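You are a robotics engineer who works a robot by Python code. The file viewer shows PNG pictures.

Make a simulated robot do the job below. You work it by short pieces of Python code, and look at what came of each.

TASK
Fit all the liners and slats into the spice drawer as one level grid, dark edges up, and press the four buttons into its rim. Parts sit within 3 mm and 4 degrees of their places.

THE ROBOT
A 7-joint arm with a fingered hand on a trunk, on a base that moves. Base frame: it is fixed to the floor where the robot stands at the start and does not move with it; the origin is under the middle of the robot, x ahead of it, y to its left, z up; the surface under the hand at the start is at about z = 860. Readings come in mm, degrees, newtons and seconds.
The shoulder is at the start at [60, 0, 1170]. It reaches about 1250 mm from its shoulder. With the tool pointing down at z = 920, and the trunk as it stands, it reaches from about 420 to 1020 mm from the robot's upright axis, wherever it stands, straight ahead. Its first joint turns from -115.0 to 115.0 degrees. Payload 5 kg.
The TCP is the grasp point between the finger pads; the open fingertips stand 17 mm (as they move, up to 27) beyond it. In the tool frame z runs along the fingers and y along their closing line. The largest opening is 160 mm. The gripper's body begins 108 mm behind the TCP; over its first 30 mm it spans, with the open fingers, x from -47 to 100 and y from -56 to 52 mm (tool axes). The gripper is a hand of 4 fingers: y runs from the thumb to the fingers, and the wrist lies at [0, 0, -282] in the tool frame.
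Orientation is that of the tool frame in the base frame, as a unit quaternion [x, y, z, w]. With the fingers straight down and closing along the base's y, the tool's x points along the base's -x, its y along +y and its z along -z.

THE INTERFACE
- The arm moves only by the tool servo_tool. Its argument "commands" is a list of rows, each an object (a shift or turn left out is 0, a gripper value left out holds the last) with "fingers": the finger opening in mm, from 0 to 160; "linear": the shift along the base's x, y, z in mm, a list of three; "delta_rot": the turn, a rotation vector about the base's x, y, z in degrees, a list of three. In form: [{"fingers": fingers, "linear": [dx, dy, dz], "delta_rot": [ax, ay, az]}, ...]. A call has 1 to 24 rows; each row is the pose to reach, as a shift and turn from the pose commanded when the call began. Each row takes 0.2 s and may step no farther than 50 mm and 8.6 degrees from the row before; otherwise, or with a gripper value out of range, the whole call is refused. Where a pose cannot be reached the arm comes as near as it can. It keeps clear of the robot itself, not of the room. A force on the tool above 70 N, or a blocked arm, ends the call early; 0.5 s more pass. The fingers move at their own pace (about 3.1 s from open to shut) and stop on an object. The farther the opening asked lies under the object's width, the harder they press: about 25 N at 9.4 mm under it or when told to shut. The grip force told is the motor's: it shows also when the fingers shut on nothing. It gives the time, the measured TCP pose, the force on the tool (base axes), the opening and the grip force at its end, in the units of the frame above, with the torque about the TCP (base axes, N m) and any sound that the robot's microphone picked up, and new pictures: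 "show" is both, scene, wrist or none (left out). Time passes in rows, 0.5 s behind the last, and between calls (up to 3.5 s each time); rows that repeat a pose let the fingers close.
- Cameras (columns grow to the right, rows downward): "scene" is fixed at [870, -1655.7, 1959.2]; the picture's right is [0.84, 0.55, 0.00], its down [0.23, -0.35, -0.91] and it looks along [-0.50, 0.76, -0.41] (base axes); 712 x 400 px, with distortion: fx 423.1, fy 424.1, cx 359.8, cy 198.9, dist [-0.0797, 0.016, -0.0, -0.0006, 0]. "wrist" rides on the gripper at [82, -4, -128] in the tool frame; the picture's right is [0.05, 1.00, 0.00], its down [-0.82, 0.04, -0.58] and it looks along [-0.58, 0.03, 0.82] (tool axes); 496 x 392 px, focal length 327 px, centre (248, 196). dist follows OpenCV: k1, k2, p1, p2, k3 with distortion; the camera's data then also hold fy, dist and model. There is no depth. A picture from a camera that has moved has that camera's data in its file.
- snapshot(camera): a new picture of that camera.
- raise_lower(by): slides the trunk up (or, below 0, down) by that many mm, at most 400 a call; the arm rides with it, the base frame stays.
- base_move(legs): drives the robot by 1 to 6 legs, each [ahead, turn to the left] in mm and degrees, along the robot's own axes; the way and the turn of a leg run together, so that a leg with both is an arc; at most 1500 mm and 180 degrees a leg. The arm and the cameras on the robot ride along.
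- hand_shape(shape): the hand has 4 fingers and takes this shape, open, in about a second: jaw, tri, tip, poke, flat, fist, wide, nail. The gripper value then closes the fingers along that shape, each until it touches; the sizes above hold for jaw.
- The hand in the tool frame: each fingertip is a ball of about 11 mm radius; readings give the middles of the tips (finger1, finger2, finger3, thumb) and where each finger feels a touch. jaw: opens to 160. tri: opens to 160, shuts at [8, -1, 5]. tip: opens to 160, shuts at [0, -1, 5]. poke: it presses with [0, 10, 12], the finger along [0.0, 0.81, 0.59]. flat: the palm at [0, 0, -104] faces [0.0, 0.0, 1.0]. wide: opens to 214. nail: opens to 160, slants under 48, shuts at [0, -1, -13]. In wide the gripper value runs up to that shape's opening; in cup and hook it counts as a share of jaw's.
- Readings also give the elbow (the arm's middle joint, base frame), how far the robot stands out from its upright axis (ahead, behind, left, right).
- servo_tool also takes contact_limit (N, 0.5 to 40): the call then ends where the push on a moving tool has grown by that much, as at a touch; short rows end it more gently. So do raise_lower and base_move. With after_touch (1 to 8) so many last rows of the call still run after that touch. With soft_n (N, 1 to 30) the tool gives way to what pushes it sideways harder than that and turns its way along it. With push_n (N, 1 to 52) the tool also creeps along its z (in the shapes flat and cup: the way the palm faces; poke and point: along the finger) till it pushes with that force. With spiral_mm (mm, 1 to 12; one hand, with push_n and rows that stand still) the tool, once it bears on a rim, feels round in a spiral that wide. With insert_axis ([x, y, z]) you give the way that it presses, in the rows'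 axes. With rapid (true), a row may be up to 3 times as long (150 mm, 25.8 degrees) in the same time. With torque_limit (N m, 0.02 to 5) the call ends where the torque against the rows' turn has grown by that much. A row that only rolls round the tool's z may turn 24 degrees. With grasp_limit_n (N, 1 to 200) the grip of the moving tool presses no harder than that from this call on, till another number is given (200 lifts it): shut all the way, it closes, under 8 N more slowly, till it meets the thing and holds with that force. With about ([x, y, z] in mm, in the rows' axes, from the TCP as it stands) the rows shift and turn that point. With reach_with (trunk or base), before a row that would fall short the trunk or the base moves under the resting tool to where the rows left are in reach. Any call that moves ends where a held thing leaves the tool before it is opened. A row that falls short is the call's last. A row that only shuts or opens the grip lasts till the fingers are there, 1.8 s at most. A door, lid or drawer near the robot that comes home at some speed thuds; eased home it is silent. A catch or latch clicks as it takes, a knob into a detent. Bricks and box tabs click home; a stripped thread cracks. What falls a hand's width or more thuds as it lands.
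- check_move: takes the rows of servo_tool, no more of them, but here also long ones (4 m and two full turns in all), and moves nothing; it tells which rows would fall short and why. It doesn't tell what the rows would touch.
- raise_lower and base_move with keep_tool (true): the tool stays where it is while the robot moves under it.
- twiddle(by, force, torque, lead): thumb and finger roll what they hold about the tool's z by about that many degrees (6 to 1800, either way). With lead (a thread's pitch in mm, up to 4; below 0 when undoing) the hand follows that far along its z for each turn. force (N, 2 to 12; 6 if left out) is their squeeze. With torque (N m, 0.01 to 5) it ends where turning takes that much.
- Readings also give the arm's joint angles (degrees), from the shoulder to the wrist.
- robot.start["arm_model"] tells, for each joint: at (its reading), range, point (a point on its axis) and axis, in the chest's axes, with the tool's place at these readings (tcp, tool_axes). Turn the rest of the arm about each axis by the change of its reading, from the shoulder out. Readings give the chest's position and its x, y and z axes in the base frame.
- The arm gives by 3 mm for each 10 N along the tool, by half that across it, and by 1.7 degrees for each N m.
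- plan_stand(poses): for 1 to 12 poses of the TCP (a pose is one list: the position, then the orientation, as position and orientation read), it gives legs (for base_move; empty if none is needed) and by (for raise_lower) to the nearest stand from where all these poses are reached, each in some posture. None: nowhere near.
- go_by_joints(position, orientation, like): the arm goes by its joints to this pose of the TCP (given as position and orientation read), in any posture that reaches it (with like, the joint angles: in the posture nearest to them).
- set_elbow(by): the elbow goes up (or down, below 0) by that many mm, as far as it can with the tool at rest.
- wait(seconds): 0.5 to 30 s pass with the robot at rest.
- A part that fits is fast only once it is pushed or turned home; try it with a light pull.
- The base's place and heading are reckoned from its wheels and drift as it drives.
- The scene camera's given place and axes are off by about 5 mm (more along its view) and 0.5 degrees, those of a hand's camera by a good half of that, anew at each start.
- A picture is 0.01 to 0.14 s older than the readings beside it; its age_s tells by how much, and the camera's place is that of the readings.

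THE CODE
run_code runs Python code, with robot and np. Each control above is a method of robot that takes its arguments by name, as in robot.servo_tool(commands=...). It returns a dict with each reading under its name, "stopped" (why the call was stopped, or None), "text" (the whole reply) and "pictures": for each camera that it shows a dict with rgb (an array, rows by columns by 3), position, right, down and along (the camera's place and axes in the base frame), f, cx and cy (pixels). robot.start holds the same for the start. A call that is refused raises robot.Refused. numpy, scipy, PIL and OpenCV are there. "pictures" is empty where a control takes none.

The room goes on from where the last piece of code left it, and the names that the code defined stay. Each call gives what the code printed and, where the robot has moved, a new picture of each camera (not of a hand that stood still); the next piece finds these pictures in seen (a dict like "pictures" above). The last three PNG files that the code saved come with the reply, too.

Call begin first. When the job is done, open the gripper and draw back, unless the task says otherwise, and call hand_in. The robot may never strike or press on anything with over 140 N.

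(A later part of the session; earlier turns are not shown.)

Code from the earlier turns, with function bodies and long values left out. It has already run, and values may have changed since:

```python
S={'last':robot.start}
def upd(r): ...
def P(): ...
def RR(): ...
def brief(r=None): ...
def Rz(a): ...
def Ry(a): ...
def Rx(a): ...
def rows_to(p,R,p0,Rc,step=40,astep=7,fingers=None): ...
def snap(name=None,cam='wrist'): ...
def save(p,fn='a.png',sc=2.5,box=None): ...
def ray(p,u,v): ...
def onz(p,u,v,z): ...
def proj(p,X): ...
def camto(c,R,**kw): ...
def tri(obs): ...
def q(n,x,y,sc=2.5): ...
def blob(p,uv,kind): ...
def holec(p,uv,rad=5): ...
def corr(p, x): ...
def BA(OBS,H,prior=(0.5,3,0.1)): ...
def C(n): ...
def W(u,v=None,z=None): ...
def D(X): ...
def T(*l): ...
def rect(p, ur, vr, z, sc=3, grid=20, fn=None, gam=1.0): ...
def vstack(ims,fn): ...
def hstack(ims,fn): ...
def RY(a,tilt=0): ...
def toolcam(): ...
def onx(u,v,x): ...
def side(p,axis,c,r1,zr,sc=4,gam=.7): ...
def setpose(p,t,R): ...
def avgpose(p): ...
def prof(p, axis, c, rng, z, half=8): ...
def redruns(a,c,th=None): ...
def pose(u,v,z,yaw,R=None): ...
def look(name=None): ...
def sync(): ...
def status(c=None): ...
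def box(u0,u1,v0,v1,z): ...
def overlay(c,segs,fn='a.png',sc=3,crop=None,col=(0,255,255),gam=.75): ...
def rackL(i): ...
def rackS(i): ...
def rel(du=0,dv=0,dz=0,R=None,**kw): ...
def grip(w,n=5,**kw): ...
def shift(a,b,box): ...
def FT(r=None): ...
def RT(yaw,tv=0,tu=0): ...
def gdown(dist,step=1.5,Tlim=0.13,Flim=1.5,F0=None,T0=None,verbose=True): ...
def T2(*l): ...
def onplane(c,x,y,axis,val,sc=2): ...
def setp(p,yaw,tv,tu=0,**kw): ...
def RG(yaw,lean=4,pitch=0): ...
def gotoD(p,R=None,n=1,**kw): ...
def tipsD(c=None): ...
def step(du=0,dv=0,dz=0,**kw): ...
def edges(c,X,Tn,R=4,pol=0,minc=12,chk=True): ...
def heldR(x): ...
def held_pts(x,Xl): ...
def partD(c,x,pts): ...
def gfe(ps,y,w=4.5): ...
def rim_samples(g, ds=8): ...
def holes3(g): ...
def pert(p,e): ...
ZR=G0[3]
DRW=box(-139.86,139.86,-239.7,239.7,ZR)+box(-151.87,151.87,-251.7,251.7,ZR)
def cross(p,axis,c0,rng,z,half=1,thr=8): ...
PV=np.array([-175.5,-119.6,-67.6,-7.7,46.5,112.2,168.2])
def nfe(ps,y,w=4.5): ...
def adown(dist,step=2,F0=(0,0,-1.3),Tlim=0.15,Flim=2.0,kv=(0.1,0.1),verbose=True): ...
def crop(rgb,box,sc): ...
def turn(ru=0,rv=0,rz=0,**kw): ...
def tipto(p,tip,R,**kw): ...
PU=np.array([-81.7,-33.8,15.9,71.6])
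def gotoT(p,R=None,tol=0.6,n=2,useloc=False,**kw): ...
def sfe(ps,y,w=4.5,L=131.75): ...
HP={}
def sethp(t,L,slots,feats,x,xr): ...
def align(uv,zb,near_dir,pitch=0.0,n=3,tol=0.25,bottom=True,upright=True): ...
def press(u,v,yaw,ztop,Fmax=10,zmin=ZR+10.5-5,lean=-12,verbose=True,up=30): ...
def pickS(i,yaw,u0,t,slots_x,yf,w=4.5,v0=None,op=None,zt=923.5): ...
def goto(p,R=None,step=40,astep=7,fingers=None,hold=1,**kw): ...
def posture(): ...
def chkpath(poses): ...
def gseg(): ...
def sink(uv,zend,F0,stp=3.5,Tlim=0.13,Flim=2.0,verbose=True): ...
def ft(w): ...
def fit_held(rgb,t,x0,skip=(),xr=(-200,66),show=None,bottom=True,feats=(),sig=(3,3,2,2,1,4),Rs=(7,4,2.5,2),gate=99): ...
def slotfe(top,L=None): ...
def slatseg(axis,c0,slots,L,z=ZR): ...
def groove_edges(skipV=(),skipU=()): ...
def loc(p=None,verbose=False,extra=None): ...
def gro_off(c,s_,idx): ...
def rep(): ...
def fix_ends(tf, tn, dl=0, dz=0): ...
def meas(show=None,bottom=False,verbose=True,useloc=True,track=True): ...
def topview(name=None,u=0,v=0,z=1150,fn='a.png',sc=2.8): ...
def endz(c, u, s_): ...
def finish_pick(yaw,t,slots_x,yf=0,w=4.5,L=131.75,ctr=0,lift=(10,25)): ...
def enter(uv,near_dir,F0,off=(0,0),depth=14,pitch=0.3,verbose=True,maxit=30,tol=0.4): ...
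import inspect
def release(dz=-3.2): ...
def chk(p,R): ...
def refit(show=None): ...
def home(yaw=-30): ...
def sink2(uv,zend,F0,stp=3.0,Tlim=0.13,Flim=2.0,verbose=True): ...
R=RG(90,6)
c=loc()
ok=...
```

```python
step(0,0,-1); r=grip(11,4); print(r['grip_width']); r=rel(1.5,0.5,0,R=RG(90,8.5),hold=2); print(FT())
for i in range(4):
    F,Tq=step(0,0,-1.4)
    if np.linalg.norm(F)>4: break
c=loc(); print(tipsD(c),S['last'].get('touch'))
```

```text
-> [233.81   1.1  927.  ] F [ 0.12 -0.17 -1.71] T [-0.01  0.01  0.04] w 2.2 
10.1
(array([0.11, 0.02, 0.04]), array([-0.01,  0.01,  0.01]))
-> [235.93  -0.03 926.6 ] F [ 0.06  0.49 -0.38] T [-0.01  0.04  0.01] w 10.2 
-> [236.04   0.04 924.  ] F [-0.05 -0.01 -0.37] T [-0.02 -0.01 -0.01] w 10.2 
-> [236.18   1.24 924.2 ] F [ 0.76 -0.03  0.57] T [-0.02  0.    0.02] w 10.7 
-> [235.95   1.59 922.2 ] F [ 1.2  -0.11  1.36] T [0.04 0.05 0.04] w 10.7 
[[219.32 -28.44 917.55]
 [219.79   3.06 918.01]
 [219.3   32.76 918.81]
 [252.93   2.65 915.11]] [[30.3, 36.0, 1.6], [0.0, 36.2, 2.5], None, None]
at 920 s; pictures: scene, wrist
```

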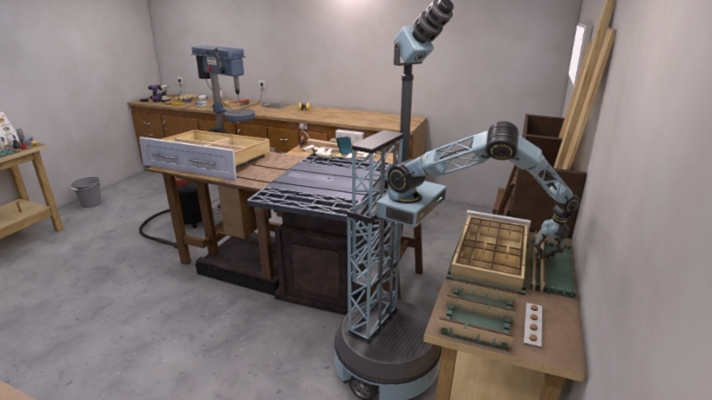

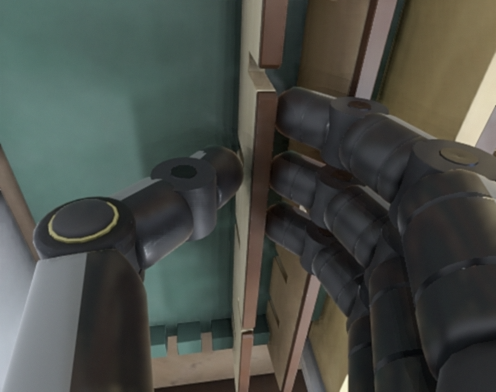

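```python
finish_pick(90,8,{'top':[PV[1],PV[4],PV[5]],'bot':[PV[0],PV[2],PV[3],PV[6]]},L=231.75,ctr=3.5); step(0,0,25,step=8); x=refit()
```

```text
D [235.61   1.97 920.78] cmdD [237.39   1.29 922.9 ] yaw,rx,ry [89.66  0.05  8.62] F [-0.71  0.04  0.  ] T [-0.    0.04  0.03] w 4.2 g 25.4 stop None {'mean force': [-0.25, 0.0, 0.37], 'touch': [[29.9, 4.1, 5.1], [0.0, 4.0, 4.7], [-30.1, 4.5, 5.0], [0.3, -3.5, 3.9]]}
[[29.9, 4.1, 5.1], [0.0, 4.0, 4.7], [-30.1, 4.5, 5.0], [0.3, -3.5, 3.9]]
rack [-0.7   1.15 -4.52 -0.22  0.05  5.81] [(49, 52), (78, 78), (53, 56), 0.0, -2.1, -1.0, -0.3]
[[ 235.65  234.42  925.28]
 [ 235.15    2.67  925.42]
 [ 234.66 -229.08  925.55]
 [ 232.21    2.64  865.49]]
-> [236.36   2.12 930.9 ] F [-0.05 -0.04 -1.42] T [0.02 0.03 0.  ] w 4.2 
-> [234.83   0.08 955.1 ] F [-0.18 -0.32 -1.62] T [ 0.01 -0.01  0.  ] w 4.2 
lifted [-0.7   1.21 -4.44 -0.39  0.55  6.33] [(35, 39), (78, 78), (53, 58), -1.5, -0.4, -0.8, -0.5]
-> [235.79   0.81 981.4 ] F [ 0.13 -0.18 -1.16] T [-0.   -0.01  0.02] w 4.2 
refit [-0.97  1.19 -3.88 -0.37  0.43  6.32] [(48, 55), (77, 77), (54, 58), -1.6, -0.2, -0.5, -0.7] 4.2
at 926 s; pictures: scene, wrist, a.png
```

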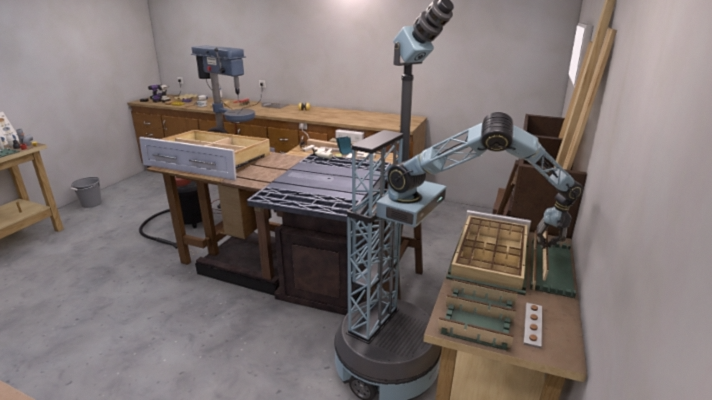

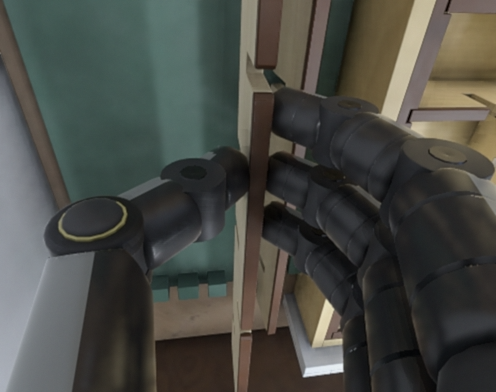

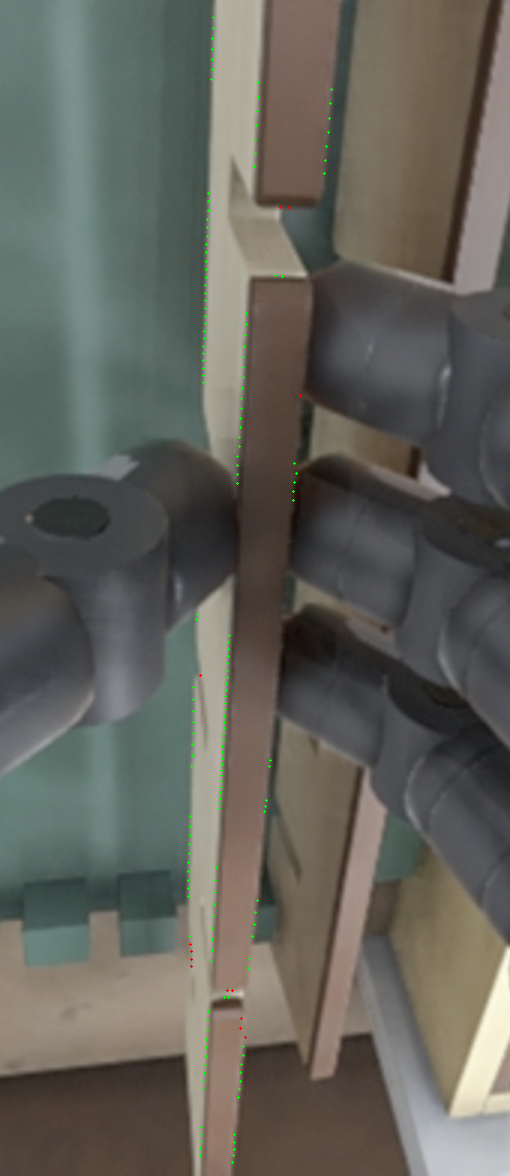

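```python
goto(W(236,1,1036),RG(90,6.3),step=15); goto(W(65,0,1036),step=20); posture()
goto(W(65,0,1036),RG(0,6.3),astep=4); posture(); goto(W(70,0,1036),RG(-90,6.3),astep=4); posture()
goto(W(PU[3],0,1008),hold=3,step=10)
x=refit(); HP['x0']=x.copy(); HP['x']=x.copy()
EXTRA=groove_edges(skipV=(0,2,3,6),skipU=(0,2,3))
B=align((PU[3],0),938,(0,1)); B=meas(bottom=True,show='a.png'); F0,_=FT(robot.wait(seconds=0.5)); print(F0); posture()
c=HP['c']
for v in (PV[0],PV[2],PV[3]):
    print(v,cross(c,'u',v,(-50,100),ZR))
```

```text
[23.2, 32.7, 50.3, 123.5, -32.9, 46.2, -141.9] [343.0, -85.0, 1640.2] [360.0, -60.0] chest 1234.8
[12.5, 23.4, 31.7, 128.5, -10.6, 30.9, -75.0] [291.9, -25.4, 1679.6] [320.0, -150.0] chest 1234.8
[-18.7, 18.8, 0.5, 131.4, -2.5, 23.4, 10.0] [253.9, 63.9, 1694.4] [230.0, -240.0] chest 1234.8
refit [-1.13  1.06 -3.9  -0.27  0.61  6.08] [(57, 58), (79, 79), (52, 56), -1.0, -0.4, -0.3, -1.3] 4.1
 err far [-1.36 -0.15 11.28] near [-0.16 -0.18 16.08] roll 6.07 lean [-0.4 -0.6]
 err far [ 2.36 -0.1  -0.7 ] near [-1.49 -0.12 -1.62] roll 6.07 lean [-0.1  0.1]
 err far [-2.08 -0.71  2.16] near [ 1.96 -0.74 -1.62] roll 5.39 lean [-0.8  0.5]
 err far [ 1.08 -0.03 -0.88] near [ 1.73 -0.03 -0.82] roll 5.33 lean [-0.3 -0. ]
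x [-1.01  0.7  -3.8   0.29  0.13  5.33] [(53, 57), (79, 79), (54, 57), -1.7, -0.2, -0.2, -0.8] 
 far [  72.68 -231.79  937.17] mid [ 73.01  -0.04 937.14] near [ 73.34 231.71 937.12] top [ 72.7   -0.04 997.14]
[-0.38 -0.18 -1.02]
[-19.0, 23.9, 0.3, 131.0, -2.9, 19.5, 10.4] [288.6, 80.0, 1672.6] [230.0, -240.0] chest 1234.8
-175.5 [-2.9 -0.8 64.7 66.8 68.9 72.2 73.9 76.3 89.2]
-67.6 [-49.2 -12.2  -9.8  -7.6   2.1   3.7  61.5  65.   66.8  68.9  73.2  76.7  89.3  96.1]
-7.7 [-40.9 -38.6 -37.  -33.5 -29.2 -27.7   9.   11.8  19.2  21.8  64.7  66.5  69.8  71.8  76.8  88.8]
at 944 s; pictures: scene, wrist, a.png
```

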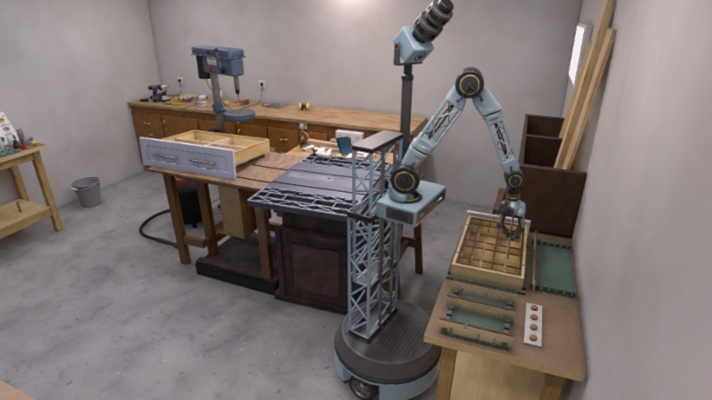

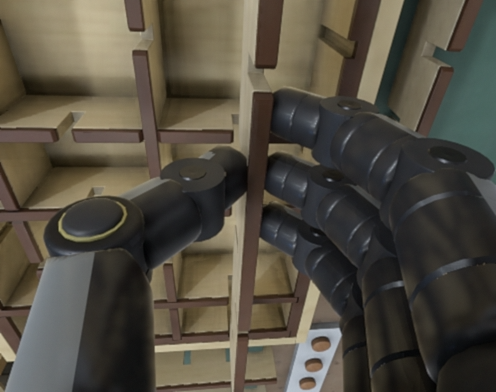

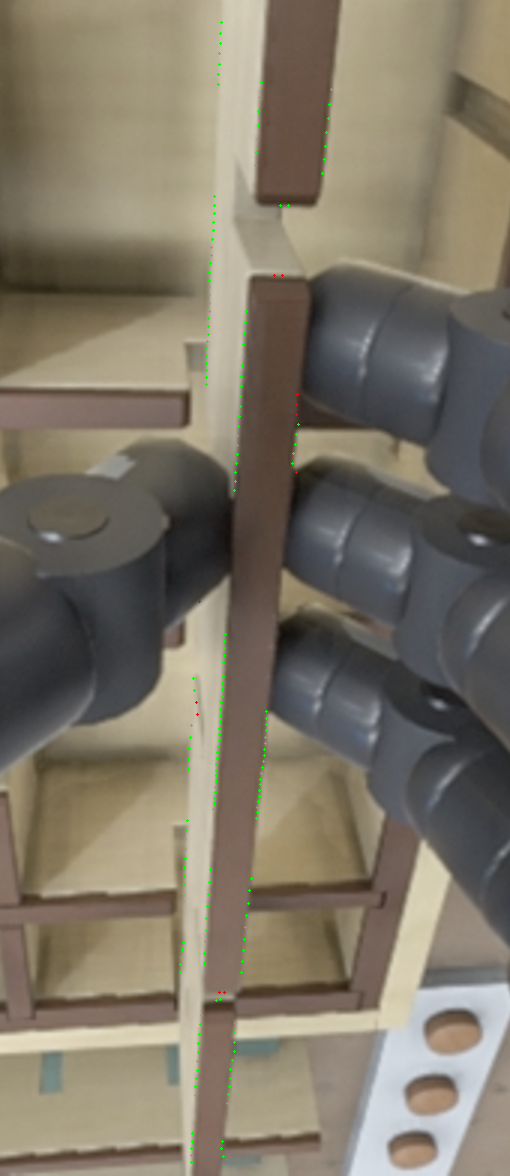

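```python
F0=(0,0,-1.3)
ok=enter((71.3,-0.3),(0,1),F0,tol=0.55,depth=9,maxit=40); print(ok); B=meas(bottom=True)
```

```text
ef 1.4 en 2.0 el -0.5 zf 937.1 zn 937.0 dz 3.1 dF [0.25 0.38 0.07] Tp 0.03
 ef -0.6 en -0.0 el 0.2 zf 934.8 zn 935.2 dz 0.0 dF [-0.58  0.23 -0.21] Tp 0.00
 ef 0.4 en 1.1 el -0.4 zf 934.1 zn 934.4 dz 0.0 dF [-0.22  0.04  0.03] Tp -0.01
 ef 0.4 en 0.8 el -0.7 zf 934.5 zn 934.8 dz 0.0 dF [ 0.18 -0.15  0.03] Tp 0.04
 ef 0.6 en -0.8 el 0.4 zf 934.4 zn 936.5 dz 1.4 dF [-0.3  -0.14 -0.08] Tp 0.01
 ef 0.5 en -0.7 el 0.2 zf 932.8 zn 935.1 dz 0.0 dF [-0.38  0.26 -0.25] Tp 0.00
 ef -0.2 en -1.3 el 0.5 zf 932.0 zn 934.6 dz 0.0 dF [-0.01  0.15 -0.1 ] Tp 0.00
 ef -0.2 en -1.2 el 0.5 zf 932.0 zn 934.6 dz 0.0 dF [0.35 0.09 0.63] Tp 0.01
 ef -2.0 en 1.4 el 0.3 zf 932.5 zn 934.5 dz 1.4 dF [-0.34  0.24 -0.27] Tp -0.01
 ef 0.9 en -0.2 el -0.3 zf 931.0 zn 933.7 dz 0.0 dF [ 0.46 -0.16 -0.51] Tp 0.01
 ef 0.9 en 0.0 el -0.3 zf 930.9 zn 933.7 dz 0.0 dF [0.2  0.08 0.09] Tp 0.01
 ef -0.2 en -1.1 el 0.0 zf 931.2 zn 933.9 dz 0.0 dF [ 0.28  0.07 -0.27] Tp -0.02
 ef -2.0 en 1.2 el 0.4 zf 930.3 zn 932.9 dz 1.4 dF [ 0.19  0.05 -0.48] Tp 0.05
 ef 0.4 en -0.7 el 0.3 zf 928.7 zn 931.1 dz 0.0 dF [-0.44 -0.2  -0.08] Tp -0.04
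 ef 0.4 en -0.4 el 0.3 zf 928.7 zn 931.1 dz 1.4 dF [0.01 0.07 0.14] Tp 0.03
 ef 0.1 en -0.7 el -0.6 zf 928.0 zn 930.5 dz 0.0 dF [0.15 0.13 0.21] Tp 0.00
 ef 0.4 en 0.0 el -0.1 zf 927.4 zn 929.9 dz 1.4 dF [ 0.05 -0.04  0.39] Tp -0.01
 ef 0.4 en 0.1 el -0.0 zf 927.5 zn 930.0 dz 1.4 dF [ 0.04 -0.09 -0.25] Tp 0.01
 ef 0.6 en 0.1 el -0.1 zf 925.8 zn 928.3 dz 0.0 dF [-0.3  -0.37  0.21] Tp -0.02
 ef -0.1 en 0.3 el 0.9 zf 925.7 zn 928.5 dz 1.4 dF [-0.27  0.21  0.07] Tp 0.00
 ef 0.0 en 0.2 el -0.2 zf 924.6 zn 928.4 dz 1.4 dF [0.7  0.44 0.43] Tp -0.00
 ef -0.2 en -0.4 el 0.5 zf 923.0 zn 925.2 dz 1.4 dF [ 0.66 -0.1   0.04] Tp 0.04
 ef -0.3 en -0.6 el 0.1 zf 922.5 zn 924.3 dz 1.4 dF [-0.25  0.07  0.02] Tp 0.00
True
x [-1.12  0.71 -3.84 -0.24  0.42  5.54] [(52, 58), (78, 78), (55, 59), -0.5, -0.9, -0.3, -1.0] 
 far [  71.26 -231.78  920.44] mid [ 71.53  -0.04 921.74] near [ 71.81 231.71 923.04] top [ 71.49  -0.37 981.74]
at 960 s; pictures: scene, wrist
```

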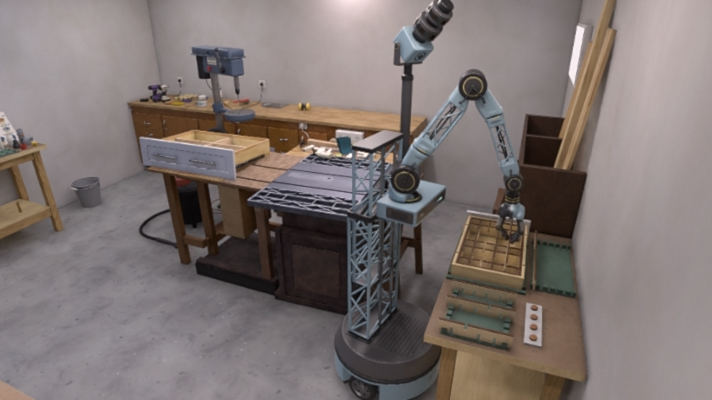

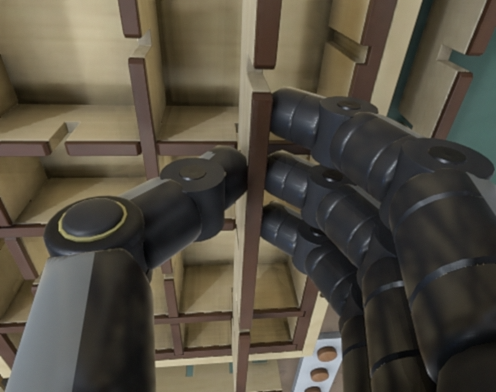

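```python
turn(ru=-0.25,hold=2)
ok=sink2((71.4,-0.8),897.5,F0,stp=3,Flim=2.5); print(ok); B=meas(); print(tipsD(HP['c']),S['last'].get('touch'))
```

```text
top [71.69 -0.33] zb 921.7 dz ends -3.9 dF [-0.46 -0.21  0.17] T [0.01 0.02 0.06]
 top [71.9  -0.89] zb 918.4 dz ends -3.6 dF [0.02 0.18 0.41] T [0.01 0.03 0.06]
 top [71.32 -0.53] zb 915.7 dz ends -1.1 dF [-0.18 -0.13 -0.2 ] T [0.03 0.03 0.05]
 top [71.66 -0.49] zb 912.0 dz ends -1.4 dF [-0.03 -0.   -0.09] T [-0.01  0.01  0.07]
 top [71.93 -0.45] zb 909.5 dz ends -1.5 dF [ 0.01 -0.34  0.56] T [ 0.02 -0.02  0.07]
 top [71.89 -0.18] zb 906.1 dz ends -1.6 dF [-0.53 -0.44  0.44] T [0.02 0.02 0.07]
 top [72.03  0.04] zb 902.7 dz ends -2.8 dF [-0.12 -0.02  0.08] T [-0.    0.03  0.06]
 top [72.13 -0.65] zb 900.3 dz ends -2.5 dF [-0.    0.54 -0.1 ] T [0.02 0.04 0.05]
True
x [-1.06  0.66 -3.83 -0.21  0.46  5.54] [(48, 56), (78, 78), (0, 0), -1.7, -0.2, -0.2, -0.9] 
 far [  71.   -232.19  896.  ] mid [ 71.39  -0.45 897.57] near [ 71.78 231.3  899.14] top [ 71.39  -0.85 957.57]
[[ 82.47  30.04 947.91]
 [ 83.02  -0.37 948.92]
 [ 82.07 -29.96 948.89]
 [ 57.43   0.37 948.65]] [[30.4, 3.4, 4.3], [0.4, 3.3, 4.9], [-29.9, 2.8, 4.9], [-0.2, -4.9, 4.3]]
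at 967 s; pictures: scene, wrist
```

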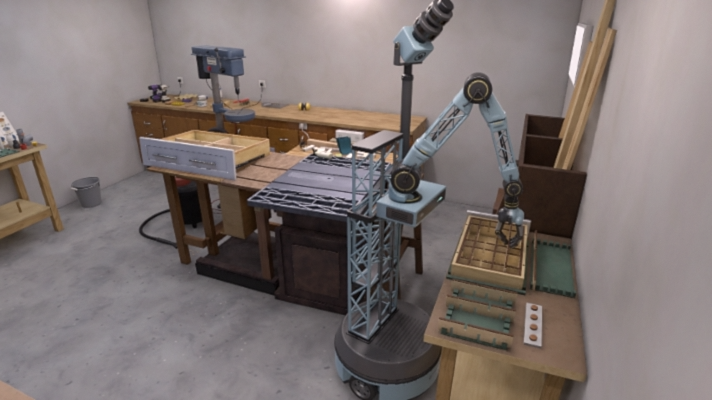

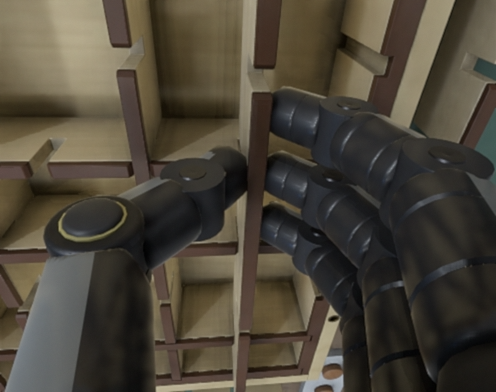

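```python
turn(ru=-0.3,hold=1); release(-1.5)
r=goto(W(45,0,1050),RG(-90,5),fingers=110,hold=5); c=loc()
segs=DRW+slatseg('v',71.4,[PV[1],PV[4],PV[5]],231.75)
overlay(c,segs,fn='a.png',crop=(170,0,400,330),sc=4)
r=goto(W(45,195,1060),RG(-90,5),fingers=110,hold=3,step=30); c=loc()
overlay(c,segs,fn='b.png',crop=(150,0,410,250),sc=4)
```

```text
-> [ 71.21  -0.75 952.6 ] F [ 0.21  0.98 -0.52] T [-0.06  0.01  0.02] w 3.6 
(array([0.39, 0.06, 1.44]), array([0.  , 0.06, 0.03]))
-> [ 70.03  -1.54 991.8 ] F [-0.38  0.17  0.35] T [-0.01 -0.01  0.01] w 19.1
at 975 s; pictures: scene, wrist, a.png, b.png
```

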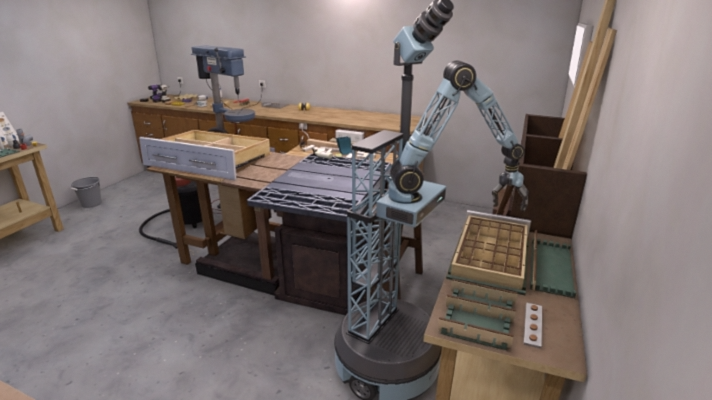

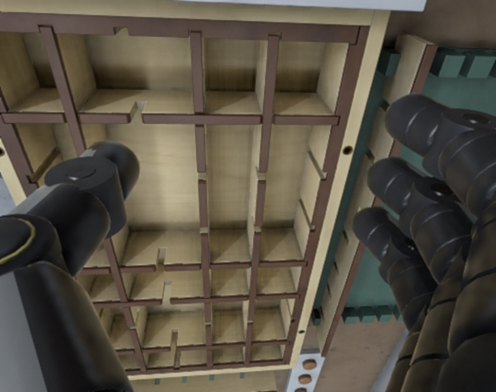

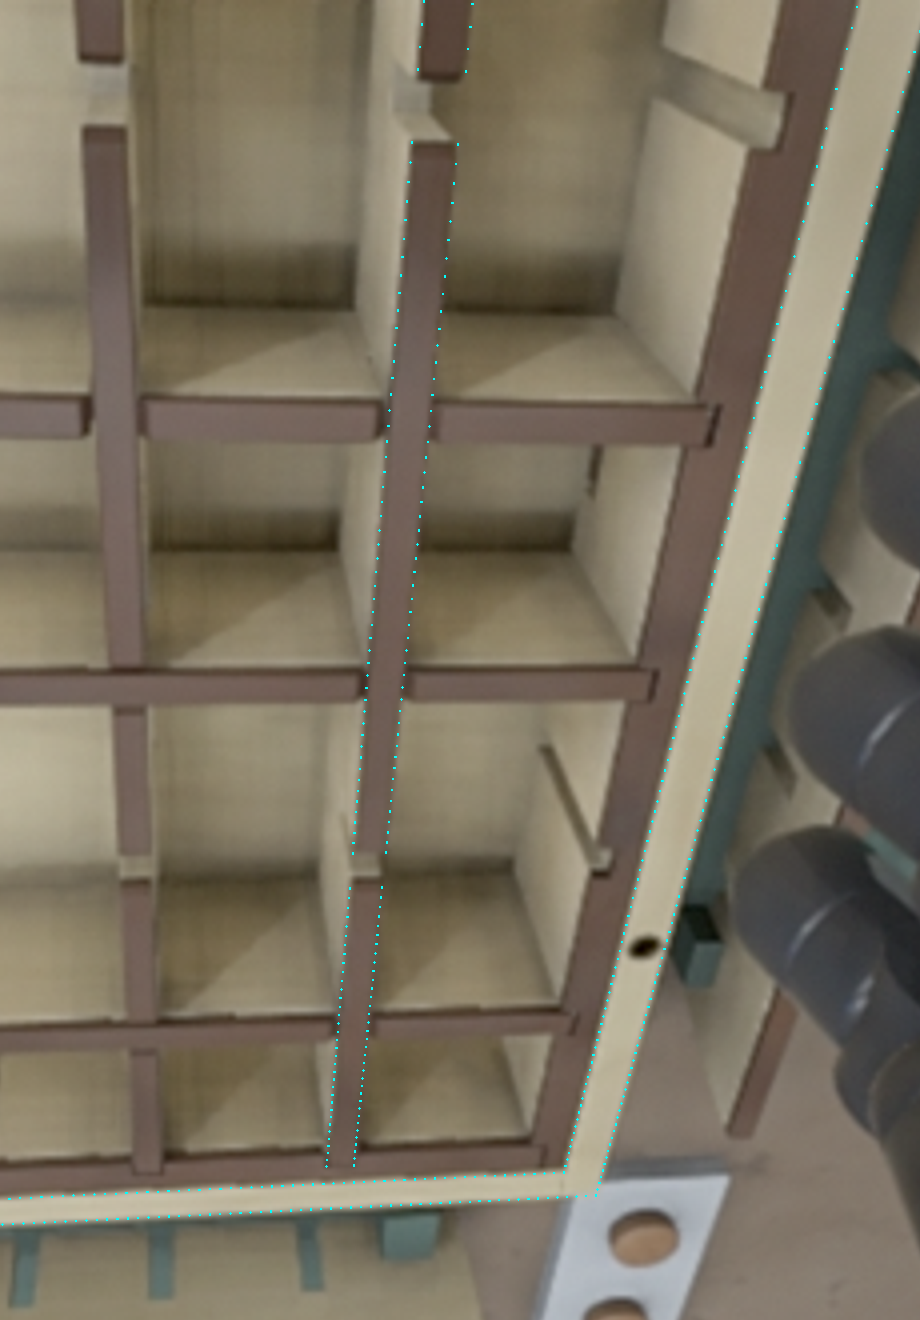

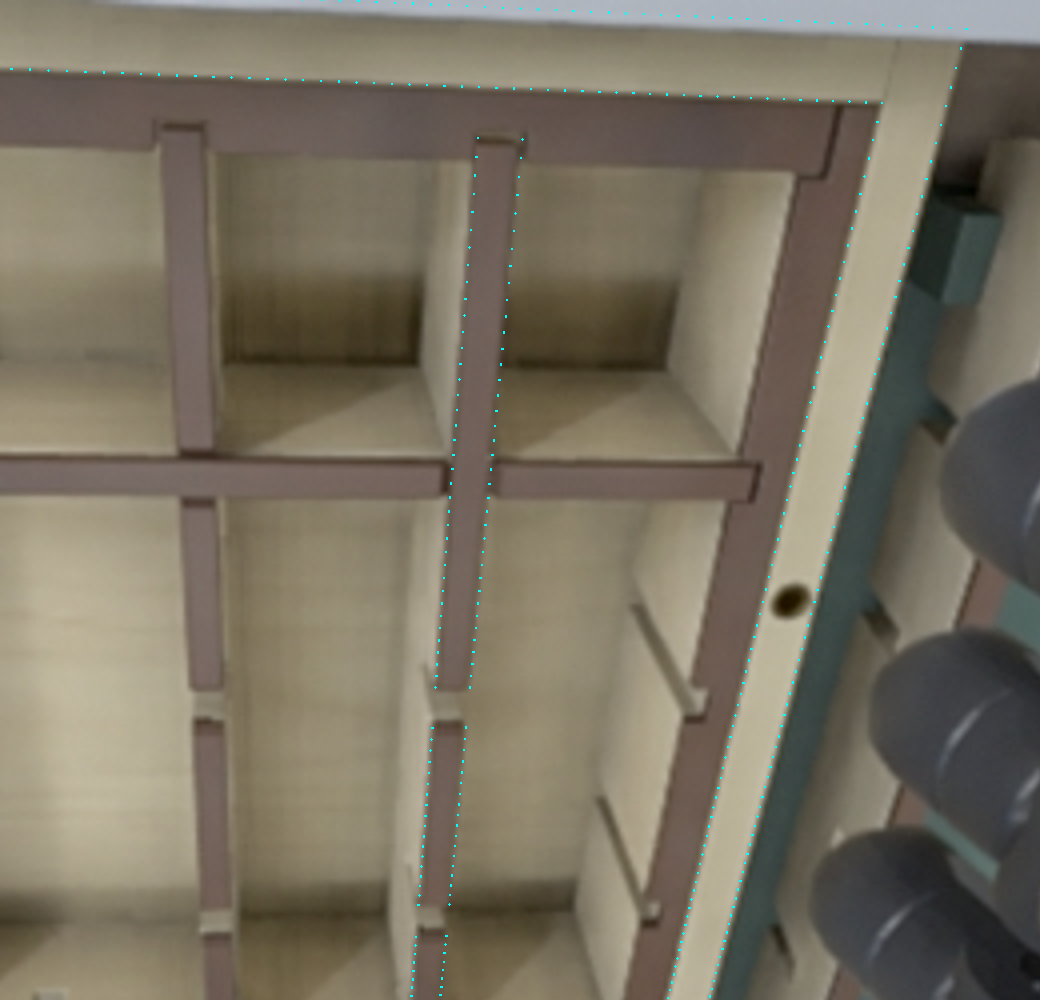

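```python
goto(W(20,-200,1060),RG(-30,4),fingers=70); r=goto(W(0,-605,1030),RG(0,4),fingers=70,hold=3); posture()
EXTRA=[]; c=look()
for u in (-20,20,60,110):
    print(u,cross(c,'v',u,(-625,-590),926))
print(cross(c,'u',-603,(-50,150),926),cross(c,'u',-611,(-50,150),926))
rect(c,(-70,150),(-660,-540),926,sc=4,fn='a.png',gam=.75)
```

```text
[51.4, 38.7, 13.4, 96.3, -7.2, 49.1, -136.9] [281.6, -262.2, 1594.6] [360.0, -70.0] chest 1232.4
-20 [-624.2 -621.2 -614.9 -607.1 -605.4]
20 [-624.2 -621.7 -615.2 -607.2 -605.4]
60 [-620.8 -615.1 -607.3 -605.3]
110 [-614.8 -607.6 -605.9]
[59.4 69.5 86.4] [-40.8 -39.1 -37.  -32.  -30.5 130.7]
at 981 s; pictures: scene, wrist, a.png
```

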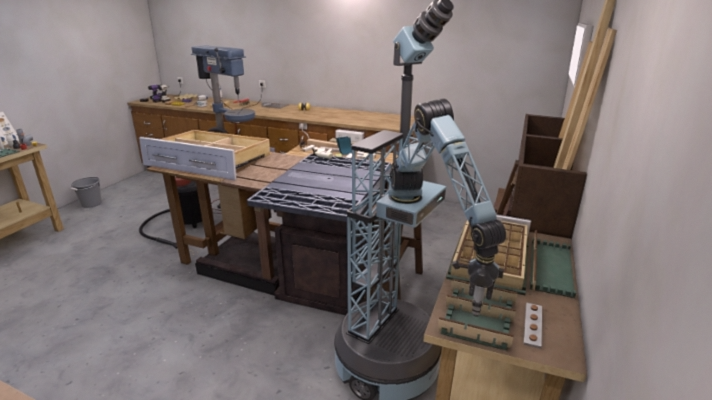

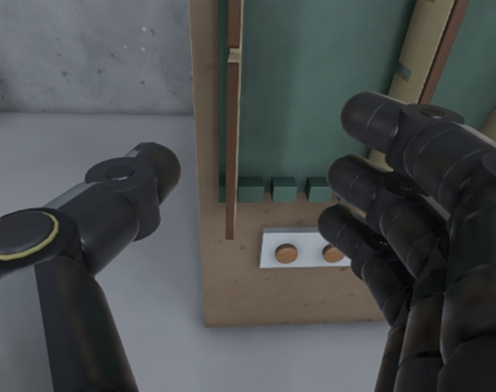

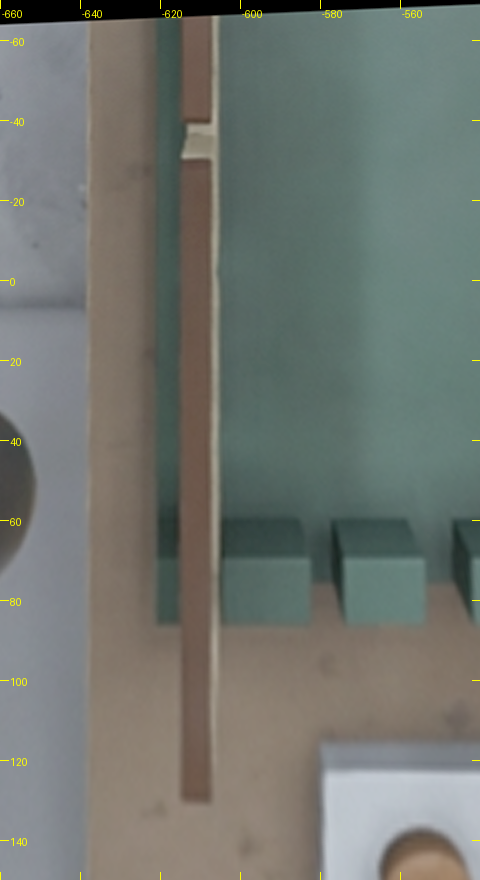

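```python
pickS(0,0,2.5,8,{'top':[-PU[1]],'bot':[-PU[0],-PU[2],-PU[3]]},0,op=16,v0=-609.8,zt=923.5)
```

```text
D [   3.75 -609.04  952.02] cmdD [   2.5 -609.8  952. ] yaw,rx,ry [-0.13  4.21 -0.33] F [0.08 0.39 0.4 ] T [-0.03  0.03 -0.01] w 16.0 g 0.0 stop None {}
[50.4, 45.3, 12.5, 95.5, -8.8, 43.4, -135.9] [311.5, -291.6, 1554.1]
-> [   3.43 -609.96  933.2 ] F [ 0.09 -0.1  -0.06] T [ 0.01  0.04 -0.02] w 16.0 
-> [   2.68 -611.13  929.7 ] F [-0.37 -0.11 -0.04] T [ 0.    0.01 -0.02] w 16.0 
-> [   3.33 -611.47  923.5 ] F [0.09 0.   0.05] T [-0.01  0.01 -0.02] w 16.0 
D [   2.85 -610.17  924.01] cmdD [   2.5 -609.8  923.5] yaw,rx,ry [-0.14  4.25 -0.33] F [0.33 0.65 0.  ] T [ 0.02 -0.02  0.  ] w 5.0 g 24.6 stop None {'mean force': [0.01, 0.43, 0.14], 'touch': [[30.2, 2.8, 5.9], [0.1, 2.6, 6.3], [-29.5, 2.7, 6.7], [0.6, -4.7, 4.4]]}
[[30.2, 2.8, 5.9], [0.1, 2.6, 6.3], [-29.5, 2.7, 6.7], [0.6, -4.7, 4.4]]
rack [ 2.15 -0.01 -1.54 -0.11  0.02  1.49] [(52, 54), (66, 66), (52, 52), 0.0, -0.3, -1.2]
[[ 132.45 -610.35  926.23]
 [   0.7  -610.29  925.54]
 [-131.05 -610.24  924.84]
 [   1.01 -607.4   865.61]]
-> [   4.1  -609.68  933.7 ] F [-0.25  0.38 -0.71] T [0.04 0.02 0.  ] w 5.0 
-> [   2.21 -610.43  958.9 ] F [-0.22 -0.32 -0.81] T [ 0.01  0.03 -0.01] w 4.9 
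lifted [ 2.11  0.2  -1.47 -0.08  0.02  3.54] [(53, 53), (66, 66), (52, 52), -0.0, -0.3, -1.2]
at 993 s; pictures: scene, wrist, a.png
```

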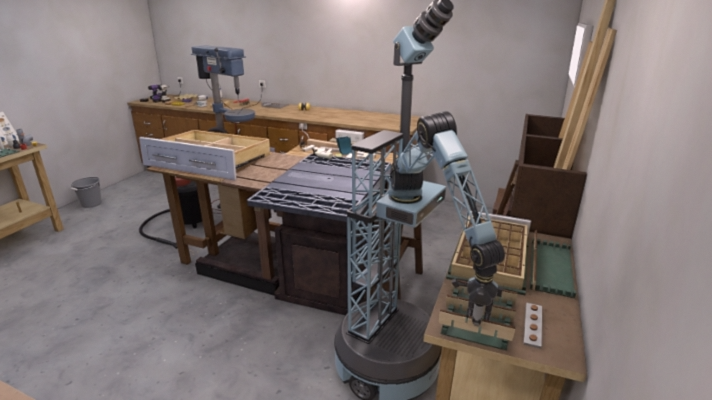

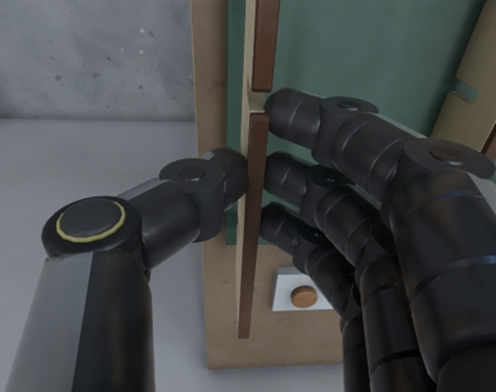

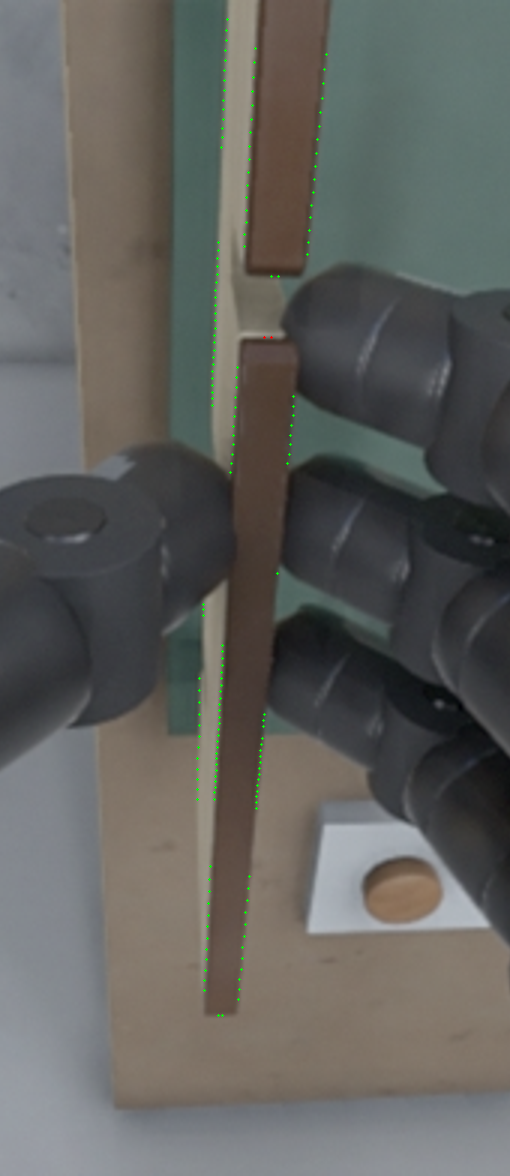

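```python
src=inspect.getsource(enter).replace('def enter(','def enter2(').replace("dF=np.zeros(3); wait=0","dF=np.zeros(3); wait=0; zl=999").replace("meas(bottom=True,verbose=False)","meas(bottom=bool(zl>ZR+1),verbose=False)")
exec(src)
rel(0,0,52); goto(W(3,-300,1012),RG(0.1,3.8)); goto(W(2,PV[1],1003),RG(0.1,3.8),hold=3); posture()
x=refit(); HP['x0']=x.copy(); HP['x']=x.copy()
EXTRA=groove_edges(skipV=(0,1,2,3,6),skipU=(0,2,3))
B=align((-0.3,PV[1]-0.2),936.5,(-1,0)); B=meas(bottom=True,show='a.png')
F0=(0,0,-0.78)
ok=enter2((-0.3,PV[1]-0.2),(-1,0),F0,tol=0.5,depth=9,maxit=40); print(ok); B=meas()
```

```text
[14.4, 20.3, 17.3, 136.7, -4.3, 24.2, -95.3] [267.2, -39.6, 1688.7] [340.0, -140.0] chest 1234.6
refit [ 1.78  0.35 -1.02 -0.09 -0.16  4.41] [(50, 52), (65, 66), (24, 38), -0.0, -0.3, -1.0] 4.9
 err far [ 0.61 -0.85 10.64] near [ 0.62 -0.34  8.36] roll 4.39 lean [-0.5  0.2]
 err far [-1.07 -0.78 -0.05] near [-1.07 -0.48 -0.18] roll 4.46 lean [-0.   0.4]
 err far [ 1.28  0.08 -0.06] near [ 1.28  0.36 -0.38] roll 4.4 lean [-0.1  0.4]
 err far [ 1.16  2.32 -1.02] near [ 1.16  1.37 -0.39] roll 4.39 lean [0.1 0.1]
x [ 1.76  0.38 -0.97 -0.12 -0.16  4.39] [(51, 52), (66, 66), (35, 36), -0.0, -0.3, -1.0] 
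 far [ 132.6  -117.49  935.46] mid [   0.85 -117.96  935.79] near [-130.89 -118.43  936.12] top [   1.   -117.85  995.79]
 ef 2.3 en 1.4 el 1.2 zf 935.5 zn 936.1 dz 1.6 dF [ 0.53 -0.26  0.43] Tp -0.02
 ef 0.3 en -0.8 el -0.4 zf 934.2 zn 934.6 dz 0.0 dF [-0.27 -0.04 -0.  ] Tp -0.03
 ef 1.6 en 0.6 el -0.1 zf 934.1 zn 934.4 dz 0.0 dF [ 0.18 -0.06  0.1 ] Tp -0.01
 ef -0.6 en 0.7 el -0.0 zf 935.1 zn 935.4 dz 0.0 dF [ 0.18  0.42 -0.11] Tp 0.01
 ef -1.2 en 0.1 el 0.4 zf 934.9 zn 935.7 dz 1.4 dF [ 0.14  0.03 -0.44] Tp -0.02
 ef -0.5 en -1.5 el 1.4 zf 932.8 zn 933.4 dz 0.0 dF [ 0.03  0.23 -0.57] Tp -0.01
 ef 1.3 en -0.0 el -0.7 zf 933.8 zn 934.2 dz 0.0 dF [-0.17  0.03  0.21] Tp 0.01
 ef -1.0 en 0.2 el 0.4 zf 933.7 zn 933.9 dz 0.0 dF [0.42 0.17 0.46] Tp 0.01
 ef -1.1 en 0.1 el 0.4 zf 933.8 zn 933.9 dz 1.4 dF [ 0.36  0.08 -0.1 ] Tp -0.02
 ef 1.4 en 0.3 el -0.6 zf 933.0 zn 933.6 dz 0.0 dF [-0.34  0.23 -0.19] Tp 0.00
 ef 0.1 en -0.9 el -0.6 zf 932.0 zn 932.8 dz 0.0 dF [0.01 0.11 0.52] Tp 0.01
 ef 0.3 en -1.3 el -0.8 zf 931.5 zn 933.2 dz 0.0 dF [ 0.22  0.31 -0.24] Tp 0.02
 ef 0.5 en 0.8 el -0.2 zf 931.6 zn 933.4 dz 1.4 dF [-0.35  0.04  0.21] Tp -0.02
 ef -0.7 en -0.1 el -0.8 zf 930.1 zn 931.7 dz 0.0 dF [ 0.37  0.1  -0.02] Tp 0.01
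 ef -0.5 en 0.0 el 0.9 zf 929.2 zn 931.1 dz 1.4 dF [0.08 0.04 0.17] Tp -0.01
 ef -0.7 en -0.1 el 1.4 zf 927.5 zn 929.2 dz 0.0 dF [-0.02  0.01  0.04] Tp -0.04
 ef -0.7 en -0.2 el 1.5 zf 927.5 zn 929.2 dz 0.0 dF [-0.04  0.33  0.12] Tp 0.04
 ef 0.2 en 0.9 el -0.3 zf 928.0 zn 929.4 dz 0.0 dF [ 0.25 -0.28  0.59] Tp 0.02
 ef 0.5 en -0.6 el -1.0 zf 928.3 zn 928.4 dz 1.4 dF [ 0.38 -0.16  0.15] Tp 0.04
 ef 0.5 en 0.1 el 0.1 zf 927.8 zn 928.1 dz 1.4 dF [ 0.87 -0.42 -0.44] Tp 0.04
 ef 0.3 en 0.2 el 0.1 zf 926.5 zn 926.6 dz 1.4 dF [-0.08 -0.05  0.28] Tp 0.04
 ef 0.3 en -0.1 el 0.6 zf 924.0 zn 924.3 dz 1.4 dF [ 0.47 -0.31  0.17] Tp 0.01
True
x [ 1.77  0.12 -0.96  0.1  -0.1   4.42] [(55, 55), (65, 65), (0, 0), -0.0, -0.3, -1.0] 
 far [ 131.3  -119.51  922.88] mid [  -0.45 -119.57  923.1 ] near [-132.2  -119.64  923.32] top [  -0.35 -119.41  983.1 ]
at 1016 s; pictures: scene, wrist, a.png
```

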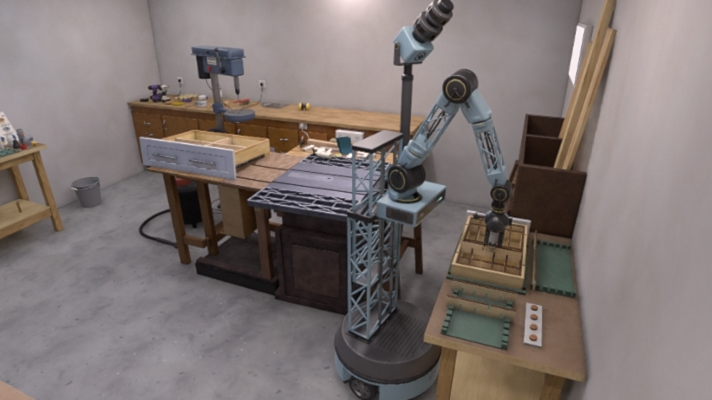

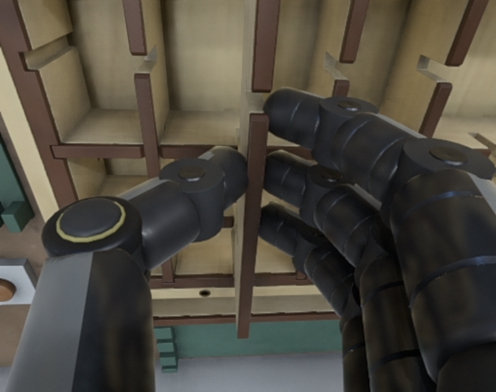

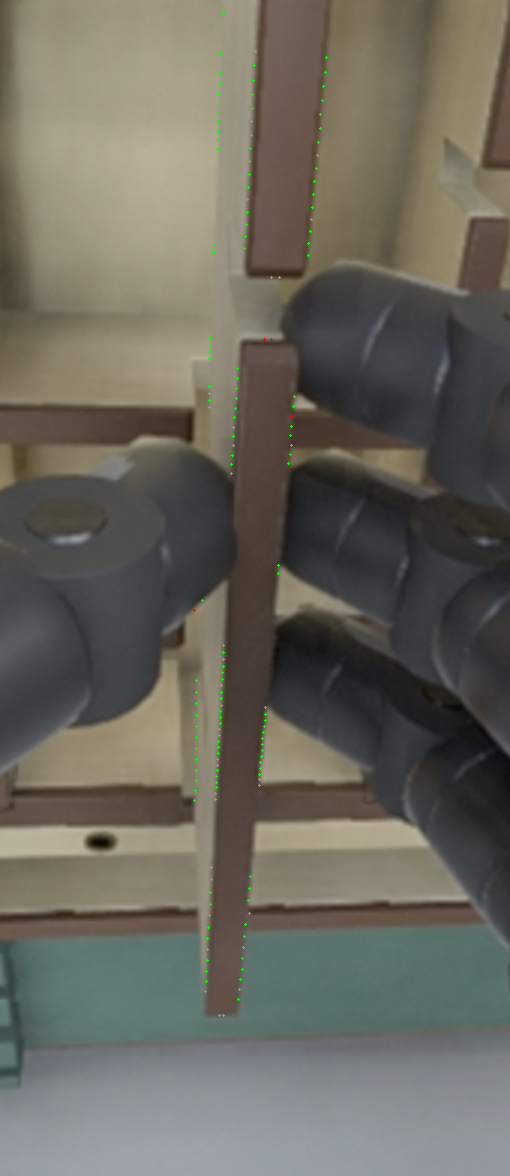

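```python
ok=sink2((0.2,PV[1]-0.1),894.5,F0); print(ok); B=meas(); print(tipsD(HP['c']))
if ok:
    release(-1.2)
    r=goto(W(-45,PV[1]-25,1060),RG(0,5),fingers=100,hold=4); c=loc(); posture()
    segs=DRW+slatseg('u',PV[1],[PU[1]],131.75)
    overlay(c,segs,fn='a.png',crop=(170,0,430,300),sc=4)
    for u in (-100,-60,-10,45,100,120):
        print(u,cross(c,'v',u,(PV[1]-12,PV[1]+12),ZR))
```

```text
top [  -0.36 -119.41] zb 923.1 dz ends -0.4 dF [ 0.52  0.04 -0.06] T [ 0.01 -0.02 -0.04]
 top [  -0.4  -119.59] zb 920.8 dz ends 0.1 dF [ 0.48  0.24 -0.27] T [ 0.02 -0.01  0.02]
 top [  -0.11 -119.7 ] zb 917.4 dz ends -0.2 dF [ 0.28 -0.44  0.17] T [-0.04  0.01 -0.06]
 top [  -0.21 -119.47] zb 914.1 dz ends 0.2 dF [ 0.86  0.06 -0.57] T [-0.04  0.02 -0.03]
 top [   0.4  -119.37] zb 911.6 dz ends -0.5 dF [ 2.93 -0.87  0.9 ] T [-0.05  0.02 -0.01]
 top [  -0.25 -118.88] zb 909.7 dz ends -0.7 dF [-0.22  0.09 -0.21] T [-0.01  0.   -0.03]
 top [   1.02 -120.07] zb 908.4 dz ends -0.9 dF [0.63 1.01 0.55] T [0.04 0.   0.  ]
 top [   0.81 -121.09] zb 905.5 dz ends 0.6 dF [ 0.58 -0.31 -0.16] T [-0.03 -0.01 -0.04]
 top [   0.48 -119.99] zb 903.4 dz ends 3.9 dF [-0.05  0.47 -0.07] T [ 0.01  0.04 -0.05]
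 top [   0.13 -120.44] zb 899.8 dz ends 2.9 dF [ 0.39 -0.97  0.34] T [-0.03 -0.03 -0.04]
 top [   0.58 -119.81] zb 896.1 dz ends 2.4 dF [-0.2  -0.25  0.39] T [-0.02 -0.02 -0.03]
True
x [ 1.65  0.08 -1.03  0.45 -1.29  4.42] [(52, 54), (66, 66), (0, 0), -0.0, -0.4, -1.3] 
 far [ 132.89 -120.32  897.19] mid [   1.16 -119.59  894.8 ] near [-130.56 -118.87  892.42] top [   0.08 -119.47  954.79]
[[ -28.62 -108.34  949.02]
 [   0.97 -107.72  948.22]
 [  31.97 -107.75  948.08]
 [   1.64 -133.04  950.23]]
-> [   2.43 -119.7   952.5 ] F [-0.29 -0.6  -1.08] T [ 0.02  0.01 -0.05] w 4.7 
(array([-0.03,  0.01, -0.28]), array([-0.04, -0.02,  0.  ]))
-> [   2.8  -118.35  990.7 ] F [0.09 0.   0.25] T [ 0.02  0.01 -0.01] w 19.0 
[25.0, 10.8, 22.2, 140.1, 2.0, 31.2, -105.7] [186.7, -41.8, 1717.7] [340.0, -140.0] chest 1234.6
-100 [-124.8 -123.3 -116.4]
-60 [-130.  -124.7 -122.9 -116.5]
-10 [-129.5 -124.8 -116.7]
45 [-128.7 -124.8 -116.9]
100 [-128.5 -124.9 -117. ]
120 [-130.6 -125.9 -116.9]
at 1029 s; pictures: scene, wrist, a.png
```

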